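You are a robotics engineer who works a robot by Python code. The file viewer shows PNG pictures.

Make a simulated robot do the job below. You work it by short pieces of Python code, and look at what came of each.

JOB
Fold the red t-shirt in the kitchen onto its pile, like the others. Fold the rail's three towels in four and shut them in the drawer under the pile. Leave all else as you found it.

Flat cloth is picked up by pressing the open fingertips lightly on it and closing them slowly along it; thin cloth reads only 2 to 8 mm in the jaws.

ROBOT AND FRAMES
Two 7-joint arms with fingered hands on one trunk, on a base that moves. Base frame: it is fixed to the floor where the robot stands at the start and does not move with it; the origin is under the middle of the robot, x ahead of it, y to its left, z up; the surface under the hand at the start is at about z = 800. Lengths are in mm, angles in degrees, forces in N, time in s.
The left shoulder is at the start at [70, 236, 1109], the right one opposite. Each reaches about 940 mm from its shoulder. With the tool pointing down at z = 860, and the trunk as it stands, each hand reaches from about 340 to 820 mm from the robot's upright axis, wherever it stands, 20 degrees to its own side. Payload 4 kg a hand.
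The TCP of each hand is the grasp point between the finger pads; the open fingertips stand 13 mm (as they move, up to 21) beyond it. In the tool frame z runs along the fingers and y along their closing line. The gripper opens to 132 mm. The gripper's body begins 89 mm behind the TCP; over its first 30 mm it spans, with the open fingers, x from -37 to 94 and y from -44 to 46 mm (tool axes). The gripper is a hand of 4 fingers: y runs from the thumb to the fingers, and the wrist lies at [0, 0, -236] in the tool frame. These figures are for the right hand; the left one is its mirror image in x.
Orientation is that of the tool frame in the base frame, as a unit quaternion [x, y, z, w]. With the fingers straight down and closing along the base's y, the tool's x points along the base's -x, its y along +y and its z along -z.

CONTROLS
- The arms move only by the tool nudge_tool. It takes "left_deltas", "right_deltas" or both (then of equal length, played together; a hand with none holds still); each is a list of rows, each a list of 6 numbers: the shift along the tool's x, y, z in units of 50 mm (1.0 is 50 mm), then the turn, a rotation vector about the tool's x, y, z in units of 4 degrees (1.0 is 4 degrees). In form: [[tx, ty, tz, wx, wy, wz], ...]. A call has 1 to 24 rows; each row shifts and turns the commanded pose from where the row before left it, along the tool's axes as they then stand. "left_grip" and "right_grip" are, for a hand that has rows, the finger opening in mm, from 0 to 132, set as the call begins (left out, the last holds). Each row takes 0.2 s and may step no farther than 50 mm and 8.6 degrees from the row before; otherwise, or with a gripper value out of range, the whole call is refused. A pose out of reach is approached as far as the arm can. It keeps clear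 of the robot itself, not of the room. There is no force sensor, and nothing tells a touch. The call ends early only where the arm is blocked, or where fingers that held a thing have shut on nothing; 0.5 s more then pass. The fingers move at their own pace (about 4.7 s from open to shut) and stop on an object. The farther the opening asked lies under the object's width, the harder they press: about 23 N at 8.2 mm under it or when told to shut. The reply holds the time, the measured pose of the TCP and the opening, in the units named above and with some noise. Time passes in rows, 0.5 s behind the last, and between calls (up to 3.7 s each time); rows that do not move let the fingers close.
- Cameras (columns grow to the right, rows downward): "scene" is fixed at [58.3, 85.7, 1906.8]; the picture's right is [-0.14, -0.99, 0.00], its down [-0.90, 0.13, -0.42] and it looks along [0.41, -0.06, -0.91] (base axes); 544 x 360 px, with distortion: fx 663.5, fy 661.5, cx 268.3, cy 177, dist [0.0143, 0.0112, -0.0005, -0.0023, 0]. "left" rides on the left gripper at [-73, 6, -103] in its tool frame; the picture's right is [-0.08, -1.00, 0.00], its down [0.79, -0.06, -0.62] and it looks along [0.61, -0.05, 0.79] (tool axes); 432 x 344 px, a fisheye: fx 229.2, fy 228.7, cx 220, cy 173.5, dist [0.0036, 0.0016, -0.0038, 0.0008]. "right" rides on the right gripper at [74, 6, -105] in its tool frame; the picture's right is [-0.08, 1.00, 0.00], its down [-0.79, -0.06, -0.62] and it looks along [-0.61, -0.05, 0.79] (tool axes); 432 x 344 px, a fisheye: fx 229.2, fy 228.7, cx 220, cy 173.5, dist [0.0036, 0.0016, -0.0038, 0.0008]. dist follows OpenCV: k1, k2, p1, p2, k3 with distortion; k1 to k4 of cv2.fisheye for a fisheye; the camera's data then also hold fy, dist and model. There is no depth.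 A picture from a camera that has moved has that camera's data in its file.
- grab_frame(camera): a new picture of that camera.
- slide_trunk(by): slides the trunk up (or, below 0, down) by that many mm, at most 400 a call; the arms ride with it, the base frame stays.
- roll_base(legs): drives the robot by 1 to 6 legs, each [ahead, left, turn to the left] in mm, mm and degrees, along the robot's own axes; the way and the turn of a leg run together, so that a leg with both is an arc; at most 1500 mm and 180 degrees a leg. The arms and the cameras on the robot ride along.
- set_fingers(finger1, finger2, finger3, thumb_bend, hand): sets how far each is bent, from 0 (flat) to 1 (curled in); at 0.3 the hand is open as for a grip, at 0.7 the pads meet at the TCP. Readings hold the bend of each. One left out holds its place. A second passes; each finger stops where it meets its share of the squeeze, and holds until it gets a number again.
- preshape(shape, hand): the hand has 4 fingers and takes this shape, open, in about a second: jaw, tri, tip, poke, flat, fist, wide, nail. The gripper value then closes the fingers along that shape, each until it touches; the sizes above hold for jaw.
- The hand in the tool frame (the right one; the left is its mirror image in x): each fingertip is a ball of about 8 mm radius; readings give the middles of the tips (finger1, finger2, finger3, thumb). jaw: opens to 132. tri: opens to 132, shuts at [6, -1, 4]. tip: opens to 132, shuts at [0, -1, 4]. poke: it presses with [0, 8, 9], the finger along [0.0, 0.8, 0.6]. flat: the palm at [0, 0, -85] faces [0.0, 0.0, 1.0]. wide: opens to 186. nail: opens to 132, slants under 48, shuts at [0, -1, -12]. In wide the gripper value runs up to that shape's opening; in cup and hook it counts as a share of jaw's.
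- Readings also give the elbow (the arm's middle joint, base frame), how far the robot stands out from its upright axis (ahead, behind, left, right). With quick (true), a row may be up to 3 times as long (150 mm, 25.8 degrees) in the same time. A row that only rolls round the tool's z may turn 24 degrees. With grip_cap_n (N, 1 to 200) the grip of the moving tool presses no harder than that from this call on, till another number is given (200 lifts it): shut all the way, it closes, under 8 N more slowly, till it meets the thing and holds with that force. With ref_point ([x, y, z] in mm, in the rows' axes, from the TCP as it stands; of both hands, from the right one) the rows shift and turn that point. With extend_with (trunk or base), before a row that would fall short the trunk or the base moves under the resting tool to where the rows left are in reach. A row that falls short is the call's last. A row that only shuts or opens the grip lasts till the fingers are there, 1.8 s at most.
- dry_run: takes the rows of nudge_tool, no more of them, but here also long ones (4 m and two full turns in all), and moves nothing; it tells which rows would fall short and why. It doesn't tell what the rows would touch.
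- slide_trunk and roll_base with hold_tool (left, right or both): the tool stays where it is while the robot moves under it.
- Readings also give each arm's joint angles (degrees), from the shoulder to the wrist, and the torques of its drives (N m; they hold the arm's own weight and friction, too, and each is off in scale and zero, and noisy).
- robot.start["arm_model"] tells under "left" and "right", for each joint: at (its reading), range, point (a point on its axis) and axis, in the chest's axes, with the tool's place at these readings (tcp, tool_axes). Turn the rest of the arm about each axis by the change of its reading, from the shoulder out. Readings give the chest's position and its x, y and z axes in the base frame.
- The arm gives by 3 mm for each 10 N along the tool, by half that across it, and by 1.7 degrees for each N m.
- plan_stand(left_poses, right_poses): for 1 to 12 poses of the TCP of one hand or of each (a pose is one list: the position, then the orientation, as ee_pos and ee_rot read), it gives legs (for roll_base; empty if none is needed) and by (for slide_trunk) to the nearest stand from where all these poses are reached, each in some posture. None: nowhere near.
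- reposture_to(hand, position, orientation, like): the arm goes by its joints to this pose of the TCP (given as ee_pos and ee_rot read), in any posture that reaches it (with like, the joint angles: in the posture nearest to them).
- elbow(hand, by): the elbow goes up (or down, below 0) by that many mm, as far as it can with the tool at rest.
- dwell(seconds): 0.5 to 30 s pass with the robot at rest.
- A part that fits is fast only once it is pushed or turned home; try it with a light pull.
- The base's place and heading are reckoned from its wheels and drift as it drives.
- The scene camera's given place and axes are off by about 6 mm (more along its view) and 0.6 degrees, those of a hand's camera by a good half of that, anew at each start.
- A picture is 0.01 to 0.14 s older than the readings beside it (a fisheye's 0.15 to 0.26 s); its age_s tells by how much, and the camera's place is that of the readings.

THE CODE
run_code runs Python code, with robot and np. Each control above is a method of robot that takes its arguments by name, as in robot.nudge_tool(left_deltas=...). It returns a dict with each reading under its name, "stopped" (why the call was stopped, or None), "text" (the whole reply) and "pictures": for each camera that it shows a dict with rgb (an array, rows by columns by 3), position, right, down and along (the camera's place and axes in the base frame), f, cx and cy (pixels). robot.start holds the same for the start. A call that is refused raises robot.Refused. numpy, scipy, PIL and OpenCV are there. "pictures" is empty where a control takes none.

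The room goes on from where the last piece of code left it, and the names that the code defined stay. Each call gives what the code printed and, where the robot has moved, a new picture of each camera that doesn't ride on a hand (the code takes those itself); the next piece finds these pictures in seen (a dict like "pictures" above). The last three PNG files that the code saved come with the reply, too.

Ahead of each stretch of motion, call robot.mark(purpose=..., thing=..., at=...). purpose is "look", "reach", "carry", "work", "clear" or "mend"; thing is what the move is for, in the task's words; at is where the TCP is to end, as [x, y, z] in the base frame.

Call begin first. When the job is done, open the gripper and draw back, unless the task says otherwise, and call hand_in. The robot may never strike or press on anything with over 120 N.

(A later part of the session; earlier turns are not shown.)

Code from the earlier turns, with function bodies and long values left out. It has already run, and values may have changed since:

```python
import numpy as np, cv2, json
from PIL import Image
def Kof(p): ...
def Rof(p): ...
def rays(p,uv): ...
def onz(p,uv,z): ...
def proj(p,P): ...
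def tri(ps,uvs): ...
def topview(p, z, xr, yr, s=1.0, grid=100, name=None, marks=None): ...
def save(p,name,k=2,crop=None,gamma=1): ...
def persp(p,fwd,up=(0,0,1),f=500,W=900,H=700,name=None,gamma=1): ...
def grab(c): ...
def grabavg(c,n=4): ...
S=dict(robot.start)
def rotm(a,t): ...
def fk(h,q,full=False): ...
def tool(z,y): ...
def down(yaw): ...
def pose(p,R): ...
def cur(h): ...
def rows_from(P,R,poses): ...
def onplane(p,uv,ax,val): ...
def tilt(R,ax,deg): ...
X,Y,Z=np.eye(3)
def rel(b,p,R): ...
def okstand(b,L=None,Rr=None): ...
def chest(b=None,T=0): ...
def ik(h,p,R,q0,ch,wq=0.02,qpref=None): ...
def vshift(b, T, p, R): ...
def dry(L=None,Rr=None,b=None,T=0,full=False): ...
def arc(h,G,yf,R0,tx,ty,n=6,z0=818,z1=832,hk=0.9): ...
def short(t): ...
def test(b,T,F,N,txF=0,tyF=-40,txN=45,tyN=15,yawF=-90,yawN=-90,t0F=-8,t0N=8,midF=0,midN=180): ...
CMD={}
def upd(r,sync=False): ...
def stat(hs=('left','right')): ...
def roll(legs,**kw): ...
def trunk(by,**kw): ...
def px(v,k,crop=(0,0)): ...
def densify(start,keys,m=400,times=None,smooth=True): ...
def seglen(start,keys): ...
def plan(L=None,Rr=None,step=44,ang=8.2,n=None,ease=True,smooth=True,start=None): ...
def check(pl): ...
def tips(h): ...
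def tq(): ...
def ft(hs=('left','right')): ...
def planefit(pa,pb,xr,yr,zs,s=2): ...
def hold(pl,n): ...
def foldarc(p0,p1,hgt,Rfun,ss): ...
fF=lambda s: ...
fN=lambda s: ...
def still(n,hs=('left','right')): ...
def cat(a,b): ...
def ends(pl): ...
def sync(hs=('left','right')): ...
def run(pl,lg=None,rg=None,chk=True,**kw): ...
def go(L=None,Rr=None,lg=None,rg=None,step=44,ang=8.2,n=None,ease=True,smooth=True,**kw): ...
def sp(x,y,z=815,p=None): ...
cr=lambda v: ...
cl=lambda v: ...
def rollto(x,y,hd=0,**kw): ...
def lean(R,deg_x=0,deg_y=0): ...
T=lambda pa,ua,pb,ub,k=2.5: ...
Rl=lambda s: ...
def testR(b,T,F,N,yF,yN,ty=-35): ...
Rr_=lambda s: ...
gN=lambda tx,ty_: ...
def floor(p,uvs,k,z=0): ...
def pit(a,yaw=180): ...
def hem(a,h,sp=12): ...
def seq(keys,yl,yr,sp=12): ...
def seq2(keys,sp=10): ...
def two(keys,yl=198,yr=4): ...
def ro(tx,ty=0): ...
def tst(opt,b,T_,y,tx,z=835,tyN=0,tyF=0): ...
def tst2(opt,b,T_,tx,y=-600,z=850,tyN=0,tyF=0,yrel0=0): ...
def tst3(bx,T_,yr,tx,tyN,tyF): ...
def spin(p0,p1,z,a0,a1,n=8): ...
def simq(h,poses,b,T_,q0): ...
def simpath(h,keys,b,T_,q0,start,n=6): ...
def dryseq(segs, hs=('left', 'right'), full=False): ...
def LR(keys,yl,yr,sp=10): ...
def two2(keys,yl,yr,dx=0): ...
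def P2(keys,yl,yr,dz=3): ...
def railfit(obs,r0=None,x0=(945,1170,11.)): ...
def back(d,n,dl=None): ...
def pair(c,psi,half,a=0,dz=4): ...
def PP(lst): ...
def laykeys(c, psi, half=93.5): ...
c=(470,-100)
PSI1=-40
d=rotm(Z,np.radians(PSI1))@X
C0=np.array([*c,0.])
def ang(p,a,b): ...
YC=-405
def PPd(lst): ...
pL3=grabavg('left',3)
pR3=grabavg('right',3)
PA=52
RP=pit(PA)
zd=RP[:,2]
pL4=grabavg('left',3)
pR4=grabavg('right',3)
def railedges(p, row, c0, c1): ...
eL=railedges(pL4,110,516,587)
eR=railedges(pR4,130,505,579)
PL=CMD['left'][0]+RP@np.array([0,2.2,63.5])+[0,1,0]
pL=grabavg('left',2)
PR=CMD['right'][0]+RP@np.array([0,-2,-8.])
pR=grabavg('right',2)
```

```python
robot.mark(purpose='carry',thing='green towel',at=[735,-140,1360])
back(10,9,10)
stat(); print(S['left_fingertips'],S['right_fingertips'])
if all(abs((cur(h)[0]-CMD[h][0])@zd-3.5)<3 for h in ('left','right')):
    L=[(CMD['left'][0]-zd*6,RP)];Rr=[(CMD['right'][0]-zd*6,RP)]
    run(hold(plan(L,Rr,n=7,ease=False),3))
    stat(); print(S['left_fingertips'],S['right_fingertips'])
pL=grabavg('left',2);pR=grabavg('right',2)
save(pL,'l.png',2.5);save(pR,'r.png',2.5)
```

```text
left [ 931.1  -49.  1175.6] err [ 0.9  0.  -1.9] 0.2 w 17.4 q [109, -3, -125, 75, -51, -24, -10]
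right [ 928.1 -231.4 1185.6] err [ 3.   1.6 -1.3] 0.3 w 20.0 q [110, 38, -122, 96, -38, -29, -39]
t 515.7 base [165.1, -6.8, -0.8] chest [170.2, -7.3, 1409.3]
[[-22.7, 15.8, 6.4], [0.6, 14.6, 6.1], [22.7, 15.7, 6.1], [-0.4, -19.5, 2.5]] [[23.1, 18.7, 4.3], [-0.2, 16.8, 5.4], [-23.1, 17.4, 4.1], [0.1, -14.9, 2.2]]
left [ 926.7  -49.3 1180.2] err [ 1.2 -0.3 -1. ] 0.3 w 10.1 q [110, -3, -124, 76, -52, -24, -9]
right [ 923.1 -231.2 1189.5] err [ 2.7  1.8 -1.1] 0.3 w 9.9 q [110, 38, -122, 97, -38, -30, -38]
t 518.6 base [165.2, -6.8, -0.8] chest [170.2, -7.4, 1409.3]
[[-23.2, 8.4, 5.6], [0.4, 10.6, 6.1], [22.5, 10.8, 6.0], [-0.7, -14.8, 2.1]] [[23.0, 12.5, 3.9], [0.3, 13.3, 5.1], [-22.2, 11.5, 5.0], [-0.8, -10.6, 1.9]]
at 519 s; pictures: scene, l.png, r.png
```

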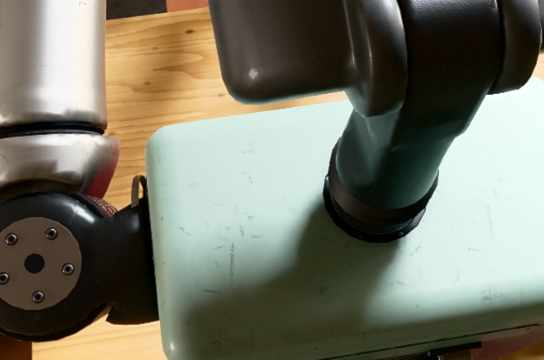

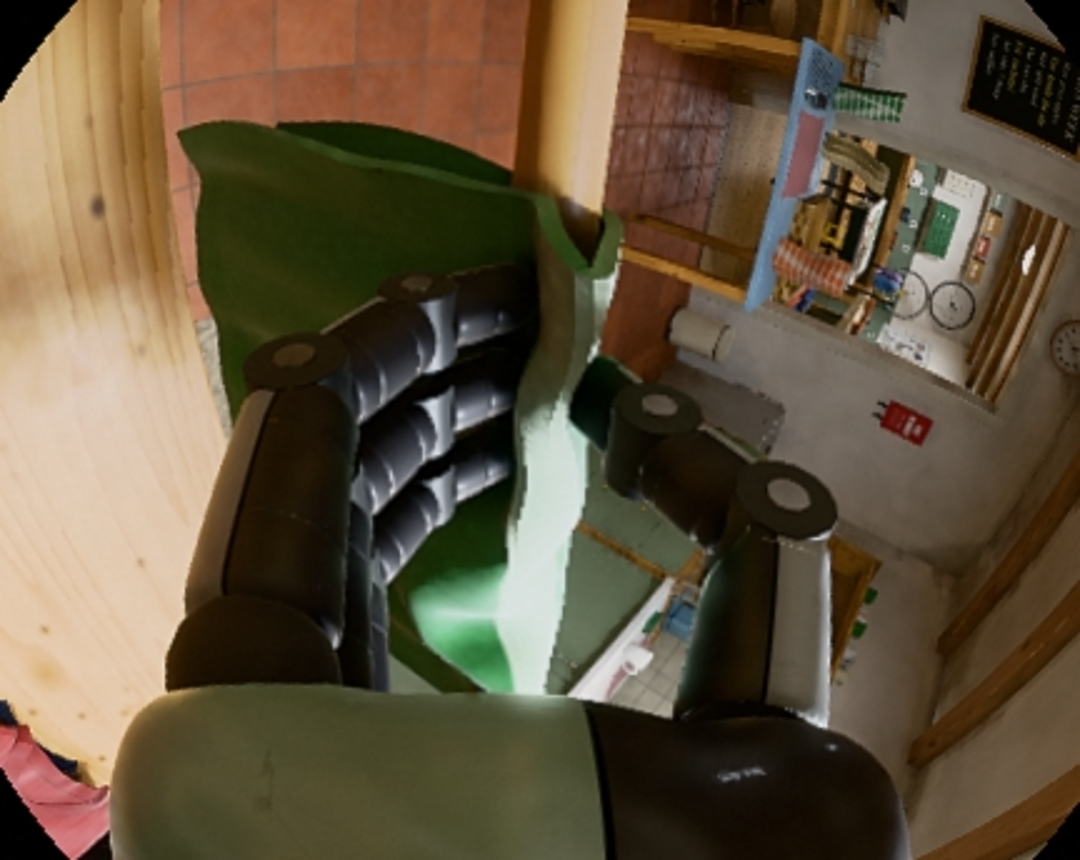

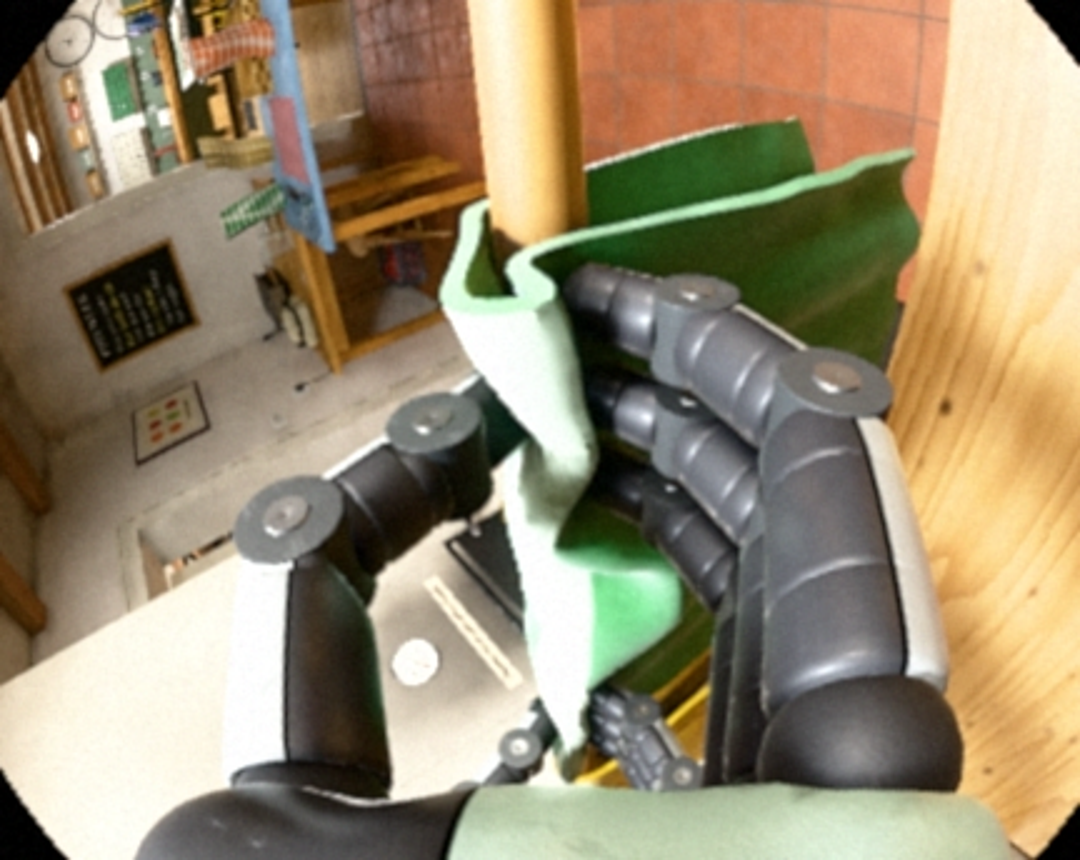

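```python
K=P2([(912,1202,PA),(888,1290,42),(820,1355,35),(735,1360,35)],-48.5,-232.5,4)
pl=plan(K['left'],K['right'],step=26); print(check(pl))
run(cat(still(1),pl),grip_cap_n=9,lg=0,rg=0)
stat(); print(S['left_fingertips'],S['right_fingertips'])
assert min(S['left_width'],S['right_width'])>1.0
robot.mark(purpose='carry',thing='green towel',at=[382,-26,826])
rollto(-95,35,0)
trunk(-155)
pL=grabavg('left',2);pR=grabavg('right',2)
save(pL,'l.png',2.5);save(pR,'r.png',2.5)
stat()
```

```text
(13, ['every row is in reach'])
left [ 736.   -47.9 1359.6] err [ 1.   0.6 -0.4] 0.3 w 6.8 q [141, 4, -111, 101, -68, 12, 7]
right [ 736.2 -231.4 1363.7] err [ 1.2  1.1 -0.3] 0.2 w 5.5 q [142, 45, -114, 119, -73, 5, -19]
t 522.8 base [165.2, -6.8, -0.8] chest [169.4, -7.6, 1409.7]
[[-22.7, 4.3, 4.3], [-0.2, 10.4, 5.5], [23.1, 4.4, 4.2], [0.2, -12.7, 1.9]] [[23.4, 8.2, 4.2], [0.3, 13.3, 6.5], [-23.5, 6.4, 3.9], [0.2, -7.8, 1.5]]
left [ 4.7540e+02 -5.0000e-01  1.2061e+03] err [0. 0. 0.] 0.0 w 6.8 q [141, 4, -111, 101, -68, 12, 7]
right [ 477.9 -183.5 1209.7] err [0. 0. 0.] 0.0 w 5.5 q [142, 45, -114, 119, -74, 5, -19]
t 528.4 base [-95.9, 36.3, 0.2] chest [-91.9, 32.3, 1255.0]
at 531 s; pictures: scene, l.png, r.png
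```

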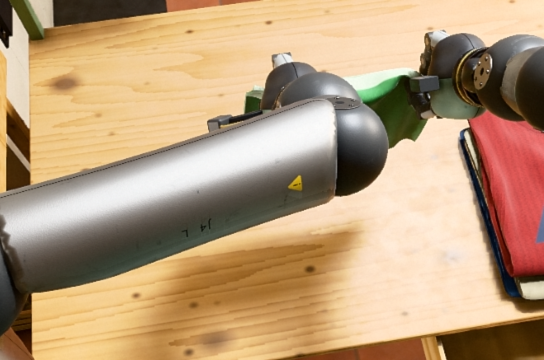

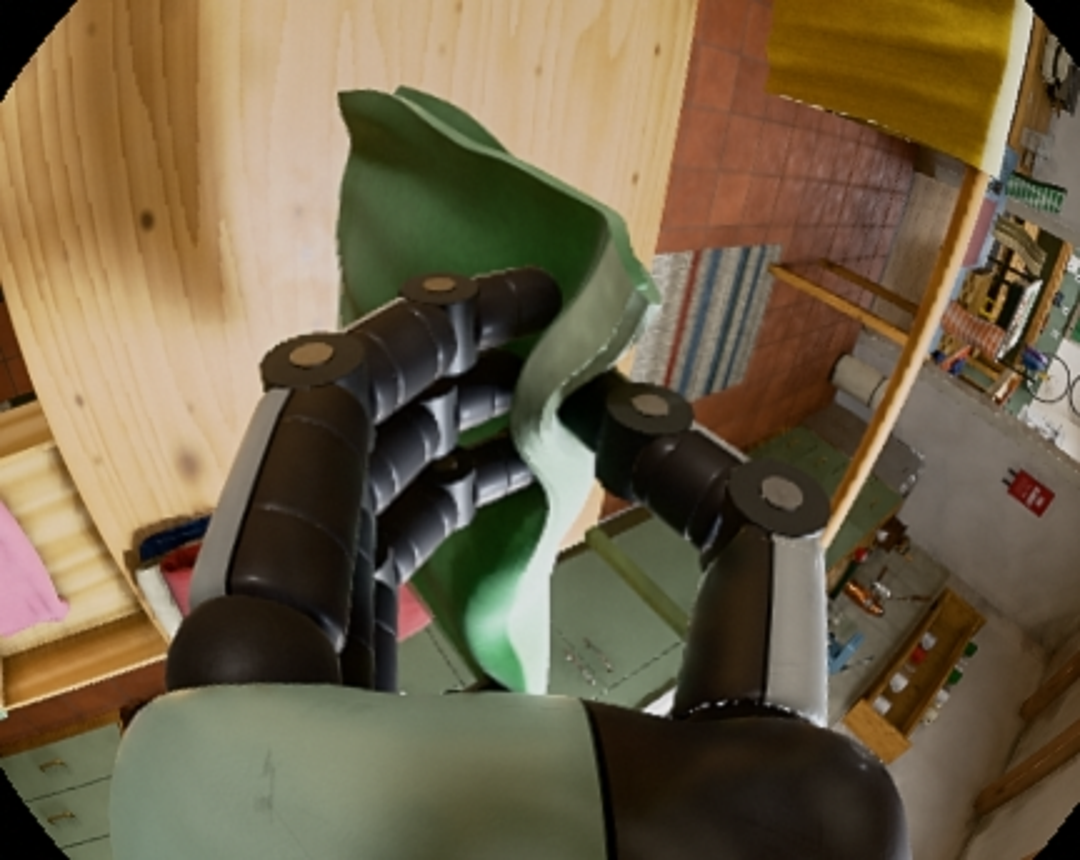

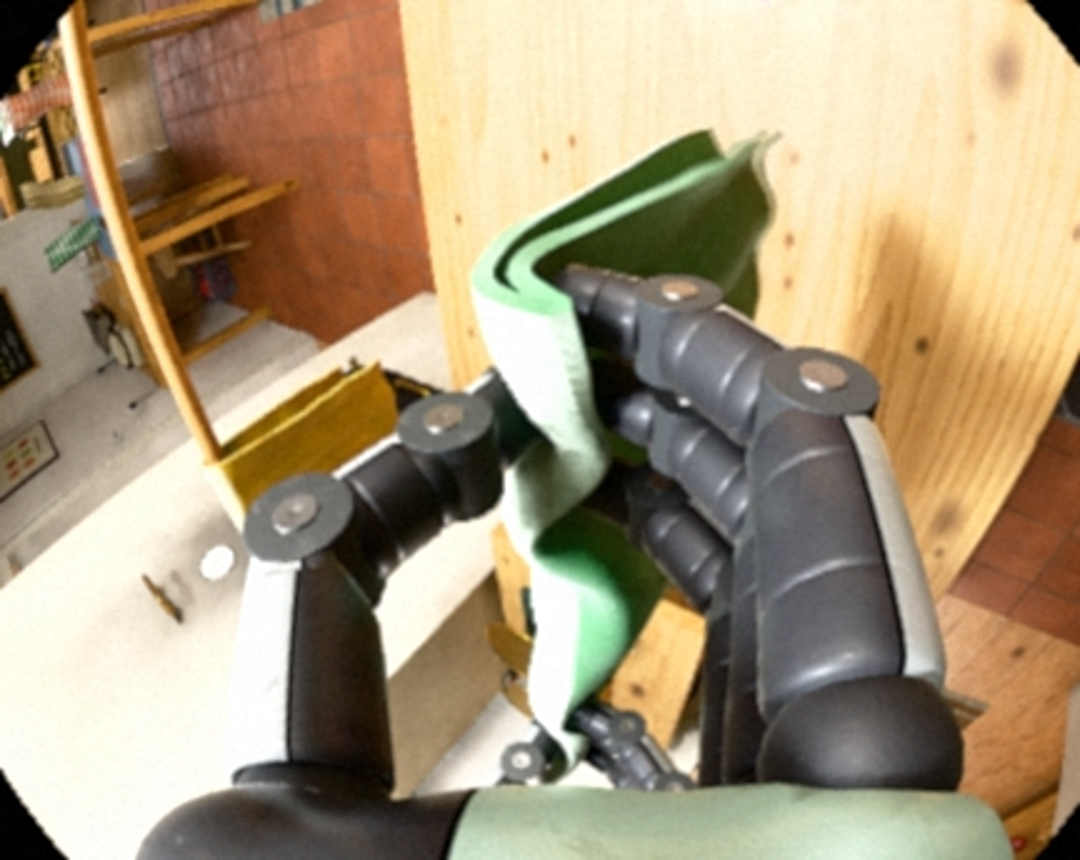

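```python
def laykeys2(c,psi,half):
    d=rotm(Z,np.radians(psi))@X; c=np.array([c[0],c[1],0.])
    return [(c+d*s+[0,0,z],psi,half,a) for s,z,a in [(150,1105,26),(135,1043,29),(45,958,35),(-55,862,42),(-115,824,45)]]
ks=laykeys2(c,PSI1,93)
K=PP(ks)
pl=plan(K['left'],K['right'],step=28,ang=5); print(check(pl))
run(pl)
stat()
pL=grabavg('left',2);pR=grabavg('right',2)
save(pL,'l.png',2.5);save(pR,'r.png',2.5)
```

```text
(26, ['every row is in reach'])
left [443.9  46.  822. ] err [ 2.2  0.8 -2. ] 0.2 w 5.2 q [84, 34, -125, 112, -7, -37, -80]
right [324.3 -96.9 825.7] err [ 2.2  0.4 -2.3] 0.2 w 4.2 q [98, -22, -142, 116, -83, -19, 92]
t 538.6 base [-95.9, 36.3, 0.2] chest [-91.0, 34.3, 1254.6]
at 539 s; pictures: scene, l.png, r.png
```

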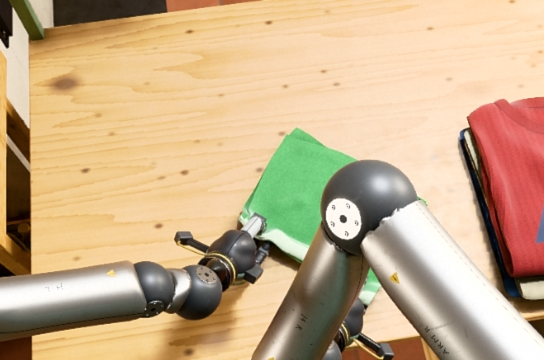

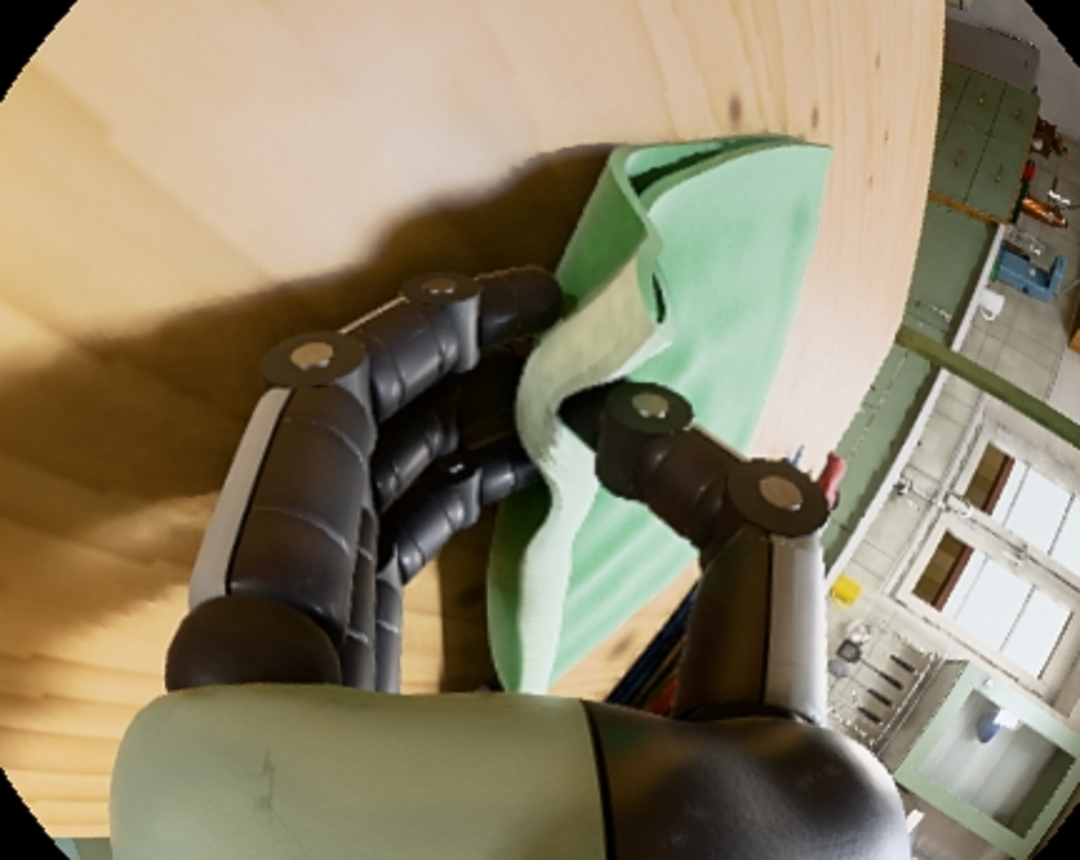

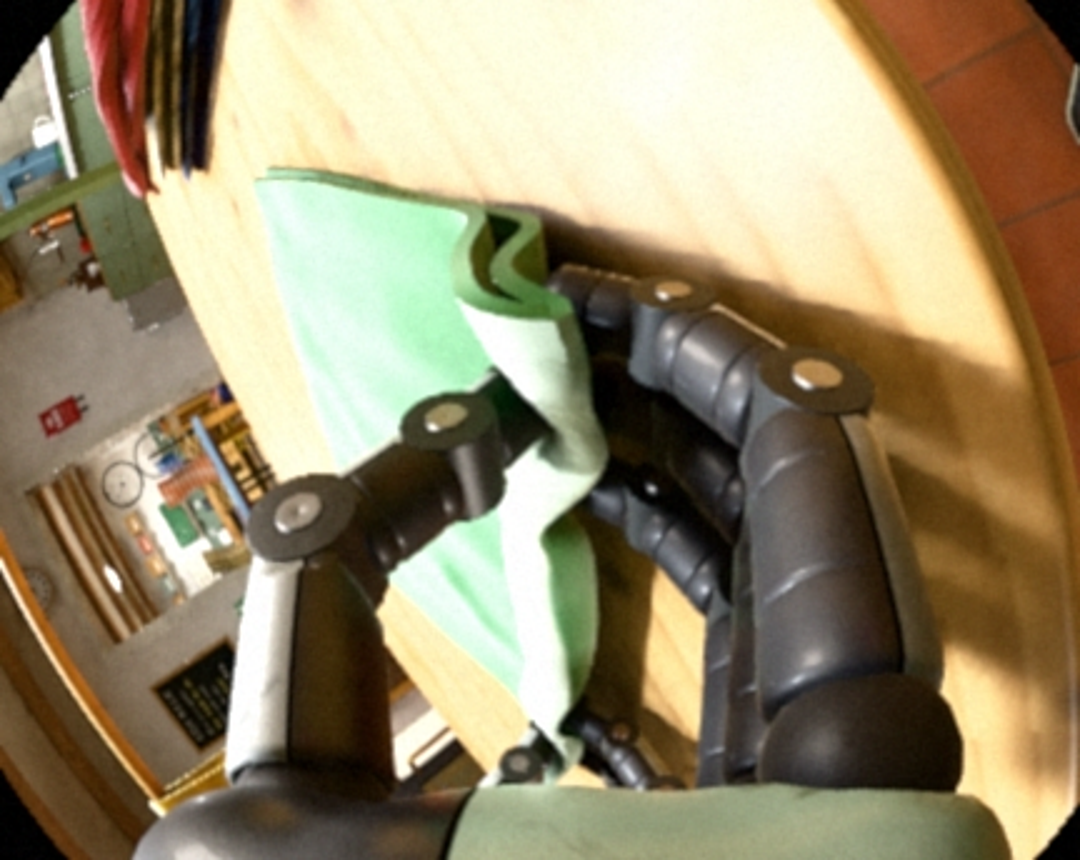

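```python
robot.mark(purpose='clear',thing='green towel',at=[355,-5,900])
K1=PP([(C0-117*d+[0,0,830],PSI1,93,45)])
a=plan(K1['left'],K1['right'],n=6)
K2=PP([(C0-140*d+[0,0,845],PSI1,95,42),(C0-140*d+[0,0,900],PSI1+8,100,32)])
b=plan(K2['left'],K2['right'],start=ends(a),step=30)
pl=cat(a,b); print(check(pl)); run(pl,lg=34,rg=34,grip_cap_n=200)
robot.mark(purpose='reach',thing='green towel',at=[468,-84,815])
K=PP([((420,-45,920),5,100,14),((468,-84,885),52,84,0)])
pl=plan(K['left'],K['right']); print(check(pl)); run(pl,lg=50,rg=50)
stat()
pL=grabavg('left',2);pR=grabavg('right',2)
mk=[K['left'][-1][0],K['right'][-1][0]]
a=topview(pL,803,(250,700),(-330,150),1.5,50,marks=mk);b_=topview(pR,809,(250,700),(-330,150),1.5,50,marks=mk)
Image.fromarray(np.hstack([a,b_])).save('t.png')
p=grabavg('scene',2); topview(p,806,(230,700),(-330,170),1.8,50,'s.png')
```

```text
(10, ['every row is in reach'])
(12, ['every row is in reach'])
left [403.7 -30.9 883. ] err [ 1.9  1.4 -2. ] 0.4 w 48.6 q [98, -2, -111, 84, -70, 10, 48]
right [ 536.5 -135.1  886.9] err [ 2.3  0.6 -2.1] 0.2 w 49.4 q [103, 18, -127, 74, -61, 21, -85]
t 545.4 base [-95.9, 36.3, 0.2] chest [-90.0, 32.4, 1254.8]
at 545 s; pictures: scene, t.png, s.png
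```

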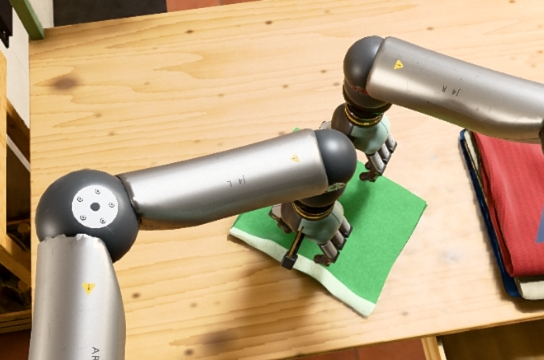

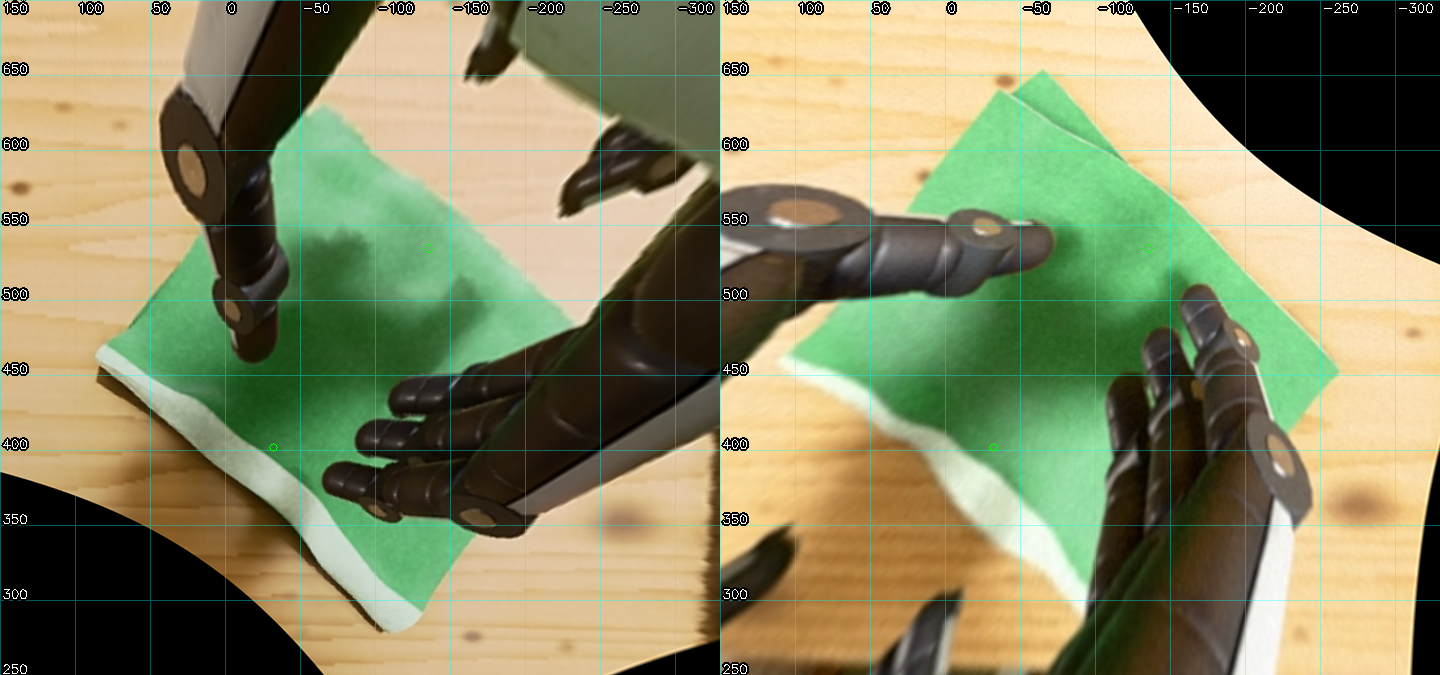

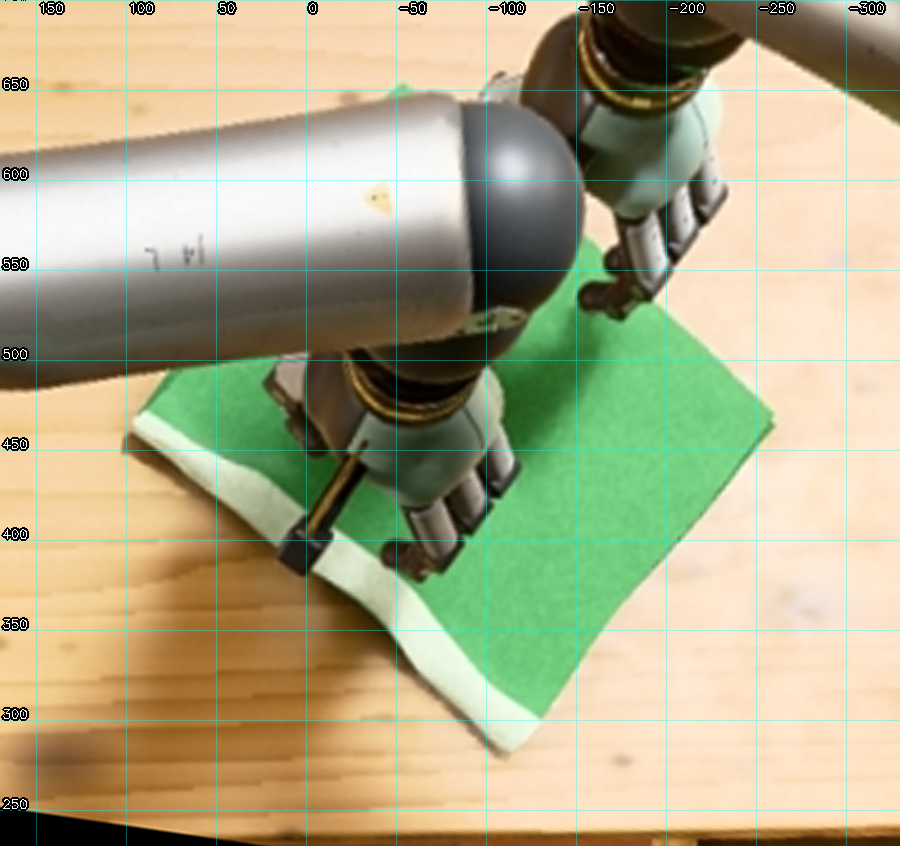

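```python
R52=rotm(Z,np.radians(52))@pit(0)
pl_,pr_=np.array([400.,-41]),np.array([528.5,-141.5])
go([((*pl_,832),R52),((*pl_,815),R52)],[((*pr_,836),R52),((*pr_,819.5),R52)],step=20,smooth=False)
stat(); ft()
```

```text
left [401.7 -40.6 816.7] err [1.7 0.4 1.7] 0.3 w 48.9 q [90, -6, -115, 77, -65, 6, 45]
right [ 530.6 -141.4  821.7] err [2.1 0.1 2.2] 0.2 w 49.9 q [95, 18, -126, 69, -59, 16, -87]
t 546.9 base [-96.0, 36.3, 0.2] chest [-92.3, 32.8, 1255.7]
left tips z [811.4, 811.9, 811.5, 812.7] bend [0.56, 0.56, 0.55, 0.55] rel z [5.2, 4.8, 5.2, 4.0]
right tips z [816.7, 816.7, 816.7, 818.8] bend [0.55, 0.55, 0.55, 0.55] rel z [5.1, 5.1, 5.0, 2.8]
at 547 s; pictures: scene
```

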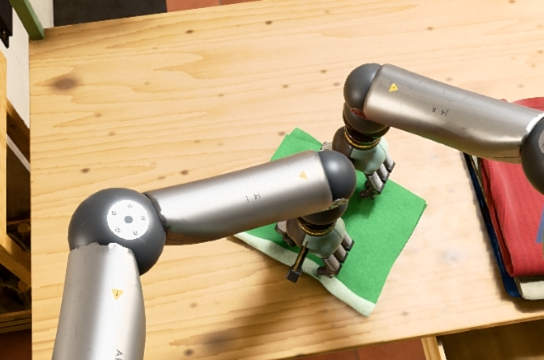

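```python
run(still(12),lg=3,rg=3)
stat(); print(S['left_fingertips'],S['right_fingertips'])
robot.mark(purpose='work',thing='green towel',at=[464,-91,990])
go([((*pl_,880),R52)],[((*pr_,884.5),R52)],step=16)
stat()
pL=grabavg('left',2);pR=grabavg('right',2)
save(pL,'l.png',2.5);save(pR,'r.png',2.5)
```

```text
left [402.3 -41.1 816.1] err [ 2.3 -0.1  1.1] 0.4 w 7.0 q [90, -6, -115, 77, -65, 6, 45]
right [ 531.1 -140.9  821.7] err [2.6 0.6 2.2] 0.2 w 8.3 q [95, 18, -126, 69, -59, 16, -87]
t 555.2 base [-95.9, 36.3, 0.2] chest [-91.8, 32.4, 1255.4]
[[-22.4, 9.7, 3.9], [0.2, 13.1, 5.2], [23.1, 10.3, 4.9], [0.7, -11.3, 3.0]] [[22.9, 6.3, 2.8], [0.7, 9.5, 4.5], [-22.8, 6.2, 3.7], [0.3, -12.8, 2.2]]
left [402.4 -40.8 877.7] err [ 2.4  0.2 -2.3] 0.4 w 6.5 q [96, -4, -110, 82, -70, 9, 47]
right [ 530.9 -141.7  882.4] err [ 2.4 -0.2 -2.1] 0.1 w 6.0 q [101, 20, -124, 74, -64, 18, -86]
t 556.9 base [-95.9, 36.3, 0.2] chest [-89.8, 32.0, 1255.1]
at 557 s; pictures: scene, l.png, r.png
```

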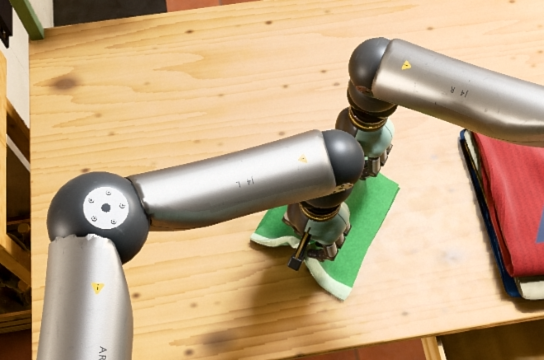

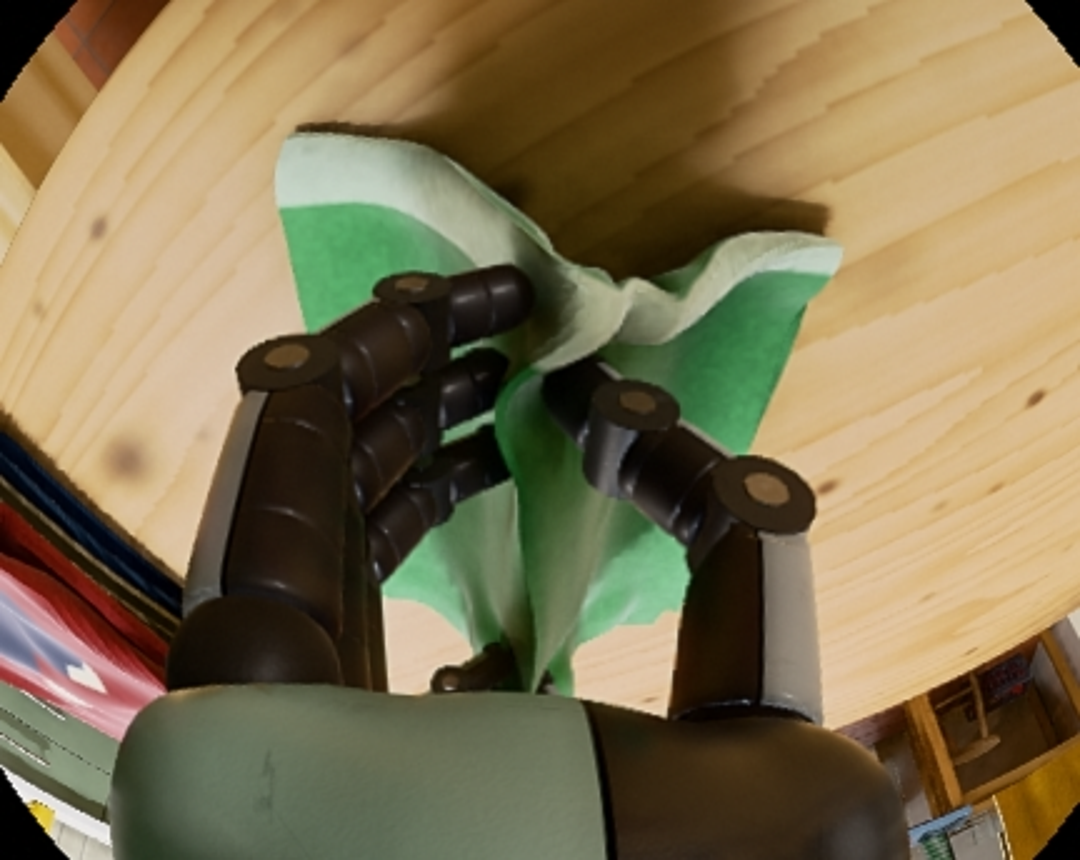

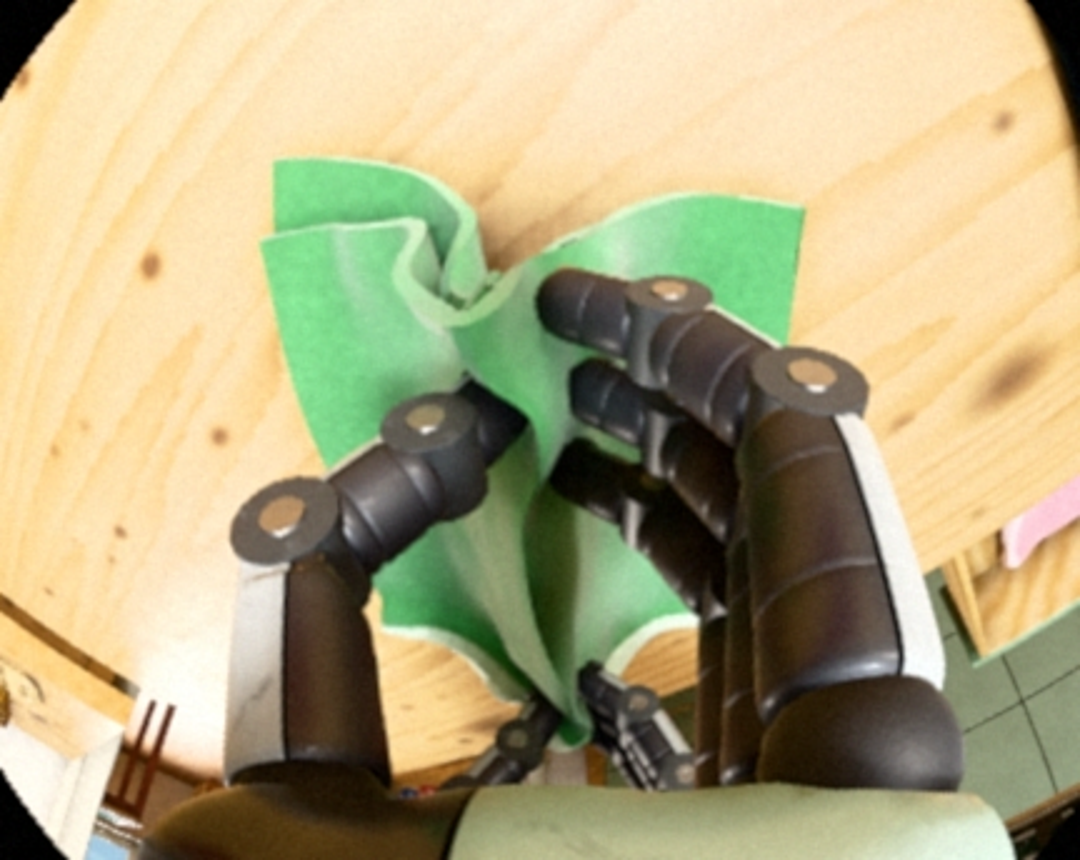

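```python
HALF=82
cc=(pl_+pr_)/2
K=PP([((*cc,960),52,HALF,0),((470,-80,1000),33,HALF,8),((470,-30,1010),0,HALF,30)])
pl=plan(K['left'],K['right'],step=25,ang=6); print(check(pl))
s3=PPd([((110,YC,900),0,HALF,38),((125,YC,850),0,HALF,40),((172,YC,812),0,HALF,40),((160,YC,765),0,HALF,40),((122,YC,713),0,HALF,38),((100,YC,740),0,HALF,34),((70,YC,800),0,HALF,22),((60,YC,900),0,HALF,10)])
print(dryseq([((-95.9,36.3,0.2),147,K),((-450,-380,0),60,s3)]))
run(pl)
robot.mark(purpose='carry',thing='green towel',at=[122,YC,715])
bx,by,bh=S['robot x, y, heading']
roll([[-190,-70,-bh],[-450-bx+190,-345-by+70,0]])
trunk(-85)
stat()
pLa=grabavg('left',2);pRa=grabavg('right',2)
save(pLa,'l.png',2.5);save(pRa,'r.png',2.5)
```

```text
(15, ['every row is in reach'])
['every row is in reach']
left [ 114.  -331.5  923.4] err [0. 0. 0.] 0.0 w 2.6 q [123, 8, -122, 111, -59, -8, 10]
right [ 111.8 -495.2  928.5] err [0. 0. 0.] 0.0 w 3.9 q [112, 35, -110, 121, -72, -18, -6]
t 566.9 base [-453.7, -349.2, -0.8] chest [-449.1, -344.8, 1169.7]
at 569 s; pictures: scene, l.png, r.png
```

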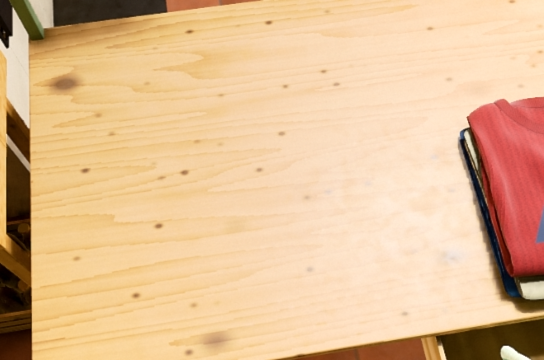

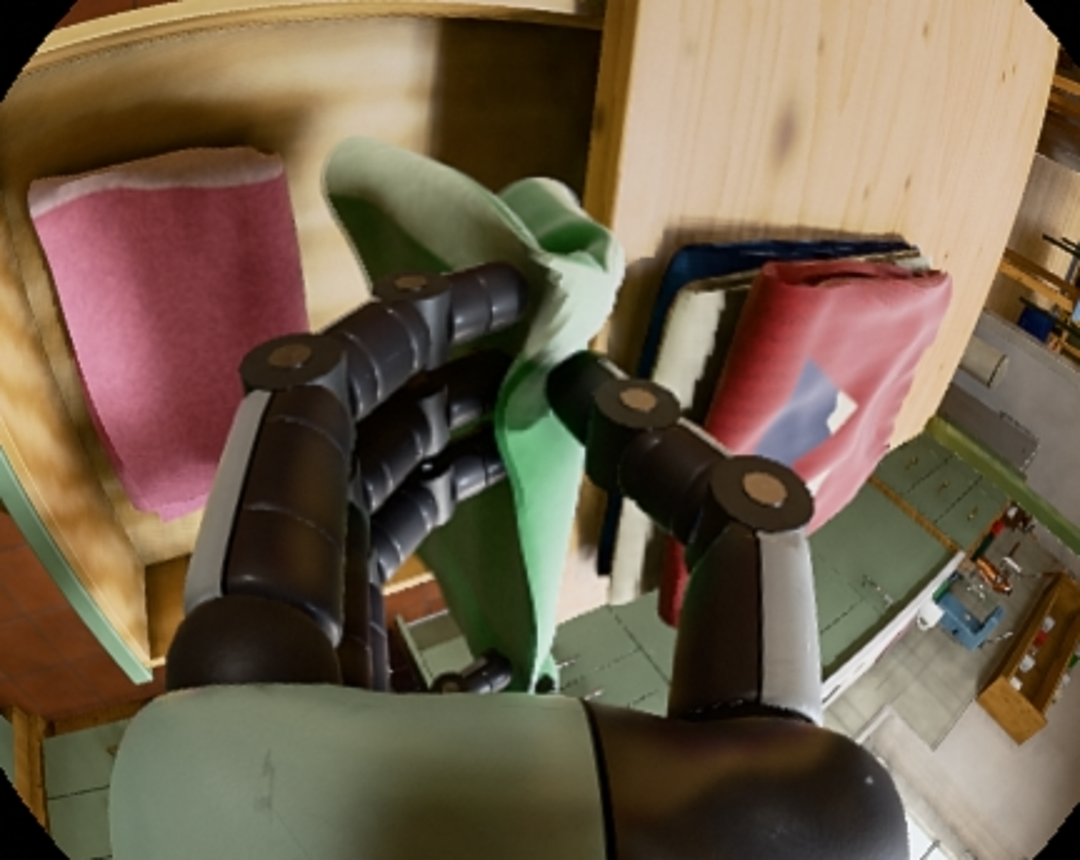

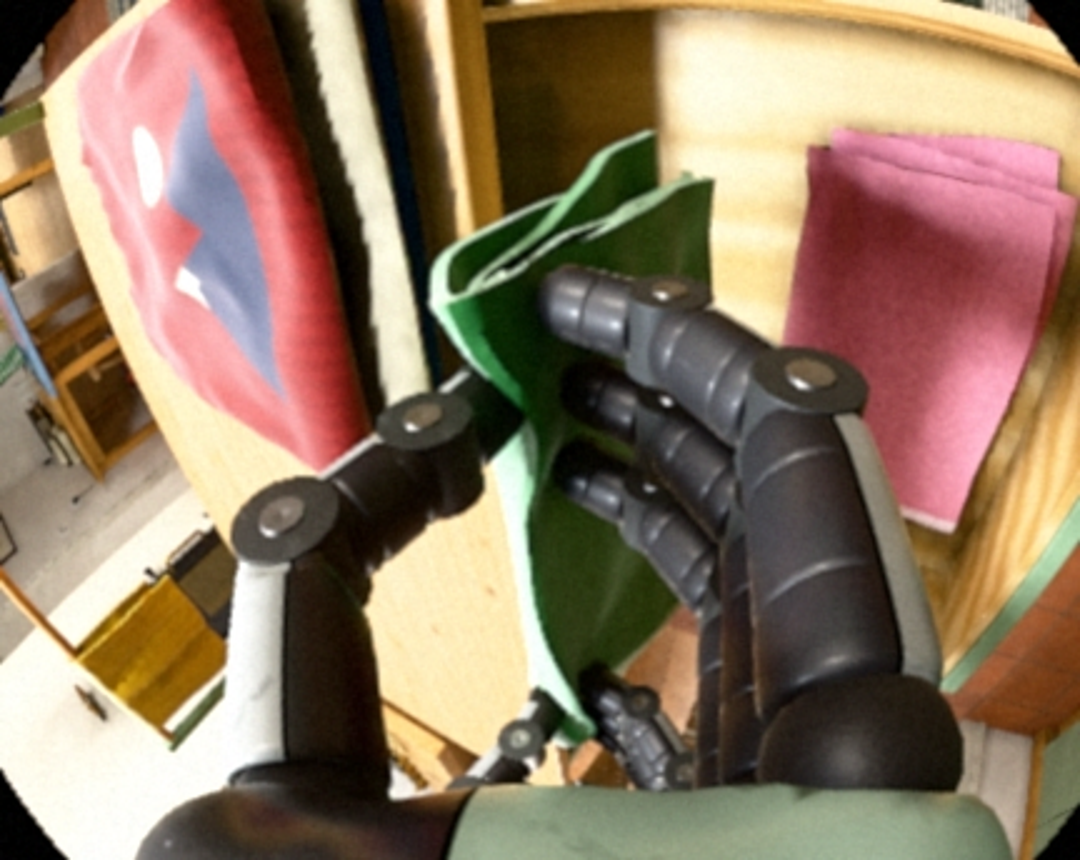

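```python
def atdist(p,uv,P,L):
    d_=rays(p,[px(uv,2.5)])[0]; o=np.array(p['position']); w=(o-P)[[0,2]]; e=d_[[0,2]]
    a_=e@e;b2=2*e@w;c_=w@w-L*L; t=(-b2+np.sqrt(b2*b2-4*a_*c_))/(2*a_); return (o+t*d_).round(0)
PLc,PRc=cur('left')[0],cur('right')[0]
print(PLc,atdist(pLa,(345,155),PLc,130),atdist(pLa,(540,185),PLc,130))
print(PRc,atdist(pRa,(712,180),PRc,130),atdist(pRa,(653,132),PRc,130))
a=topview(pLa,690,(-120,300),(-620,-200),1.6,50);b_=topview(pRa,700,(-120,300),(-620,-200),1.6,50)
im=np.hstack([a,b_]); Image.fromarray((255*(im/255.)**.8).astype(np.uint8)).save('t.png')
s3=PPd([((135,YC,875),0,HALF,40),((165,YC,835),0,HALF,46),((200,YC,818),0,HALF,48),((185,YC,800),0,HALF,48),((150,YC,782),0,HALF,48),((135,YC,750),0,HALF,44),((124,YC,714),0,HALF,38)])
print(short(dry(s3['left'],s3['right'])))
```

```text
[ 114.  -331.5  923.4] [ 100. -297.  794.] [ 175. -314.  809.]
[ 111.8 -495.2  928.5] [ 113. -519.  799.] [ 136. -537.  801.]
['every row is in reach']
at 569 s; pictures: scene, t.png
```

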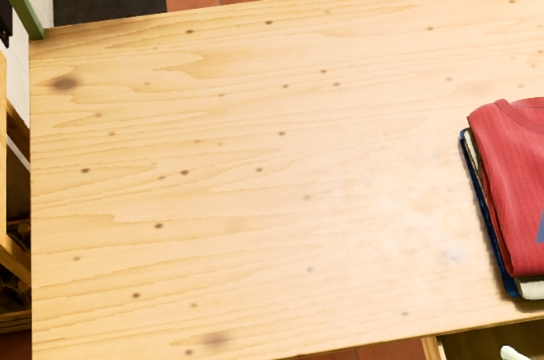

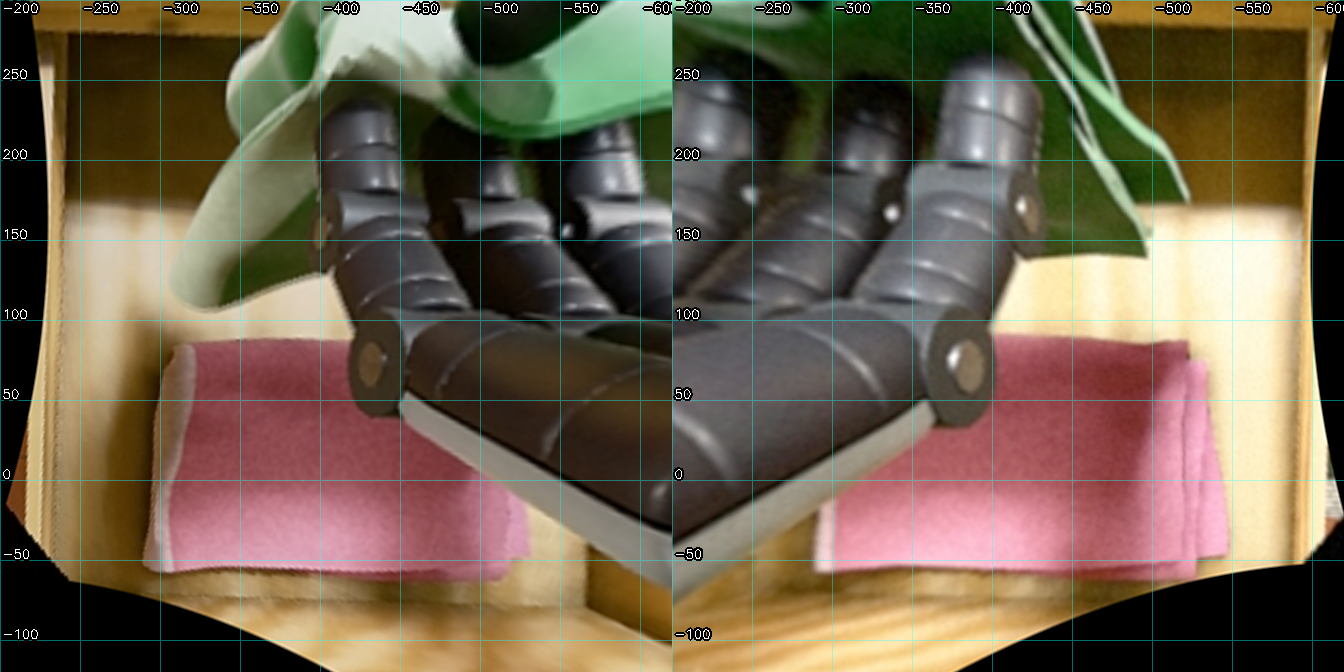

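```python
YC=-410
s3=PPd([((135,YC,875),0,HALF,40),((168,YC,835),0,HALF,47),((202,YC,816),0,HALF,50)])
a=plan(s3['left'],s3['right'],step=22,ang=5)
s4=PPd([((185,YC,800),0,HALF,50),((152,YC,782),0,HALF,49)])
b=plan(s4['left'],s4['right'],step=12,start=ends(a))
pl=cat(a,b); print(check(pl)); run(pl)
stat()
pL=grabavg('left',2);pR=grabavg('right',2)
save(pL,'l.png',2.5,gamma=.75);save(pR,'r.png',2.5,gamma=.75)
```

```text
(15, ['every row is in reach'])
left [ 152.1 -328.5  782. ] err [ 0.1 -0.5  0. ] 0.2 w 2.9 q [94, 6, -125, 102, -61, -52, 8]
right [ 152.5 -492.5  787.7] err [ 0.5 -0.5 -0.3] 0.3 w 3.9 q [93, 33, -125, 114, -39, -58, -25]
t 572.9 base [-453.7, -349.2, -0.8] chest [-448.6, -345.0, 1170.3]
at 573 s; pictures: scene, l.png, r.png
```

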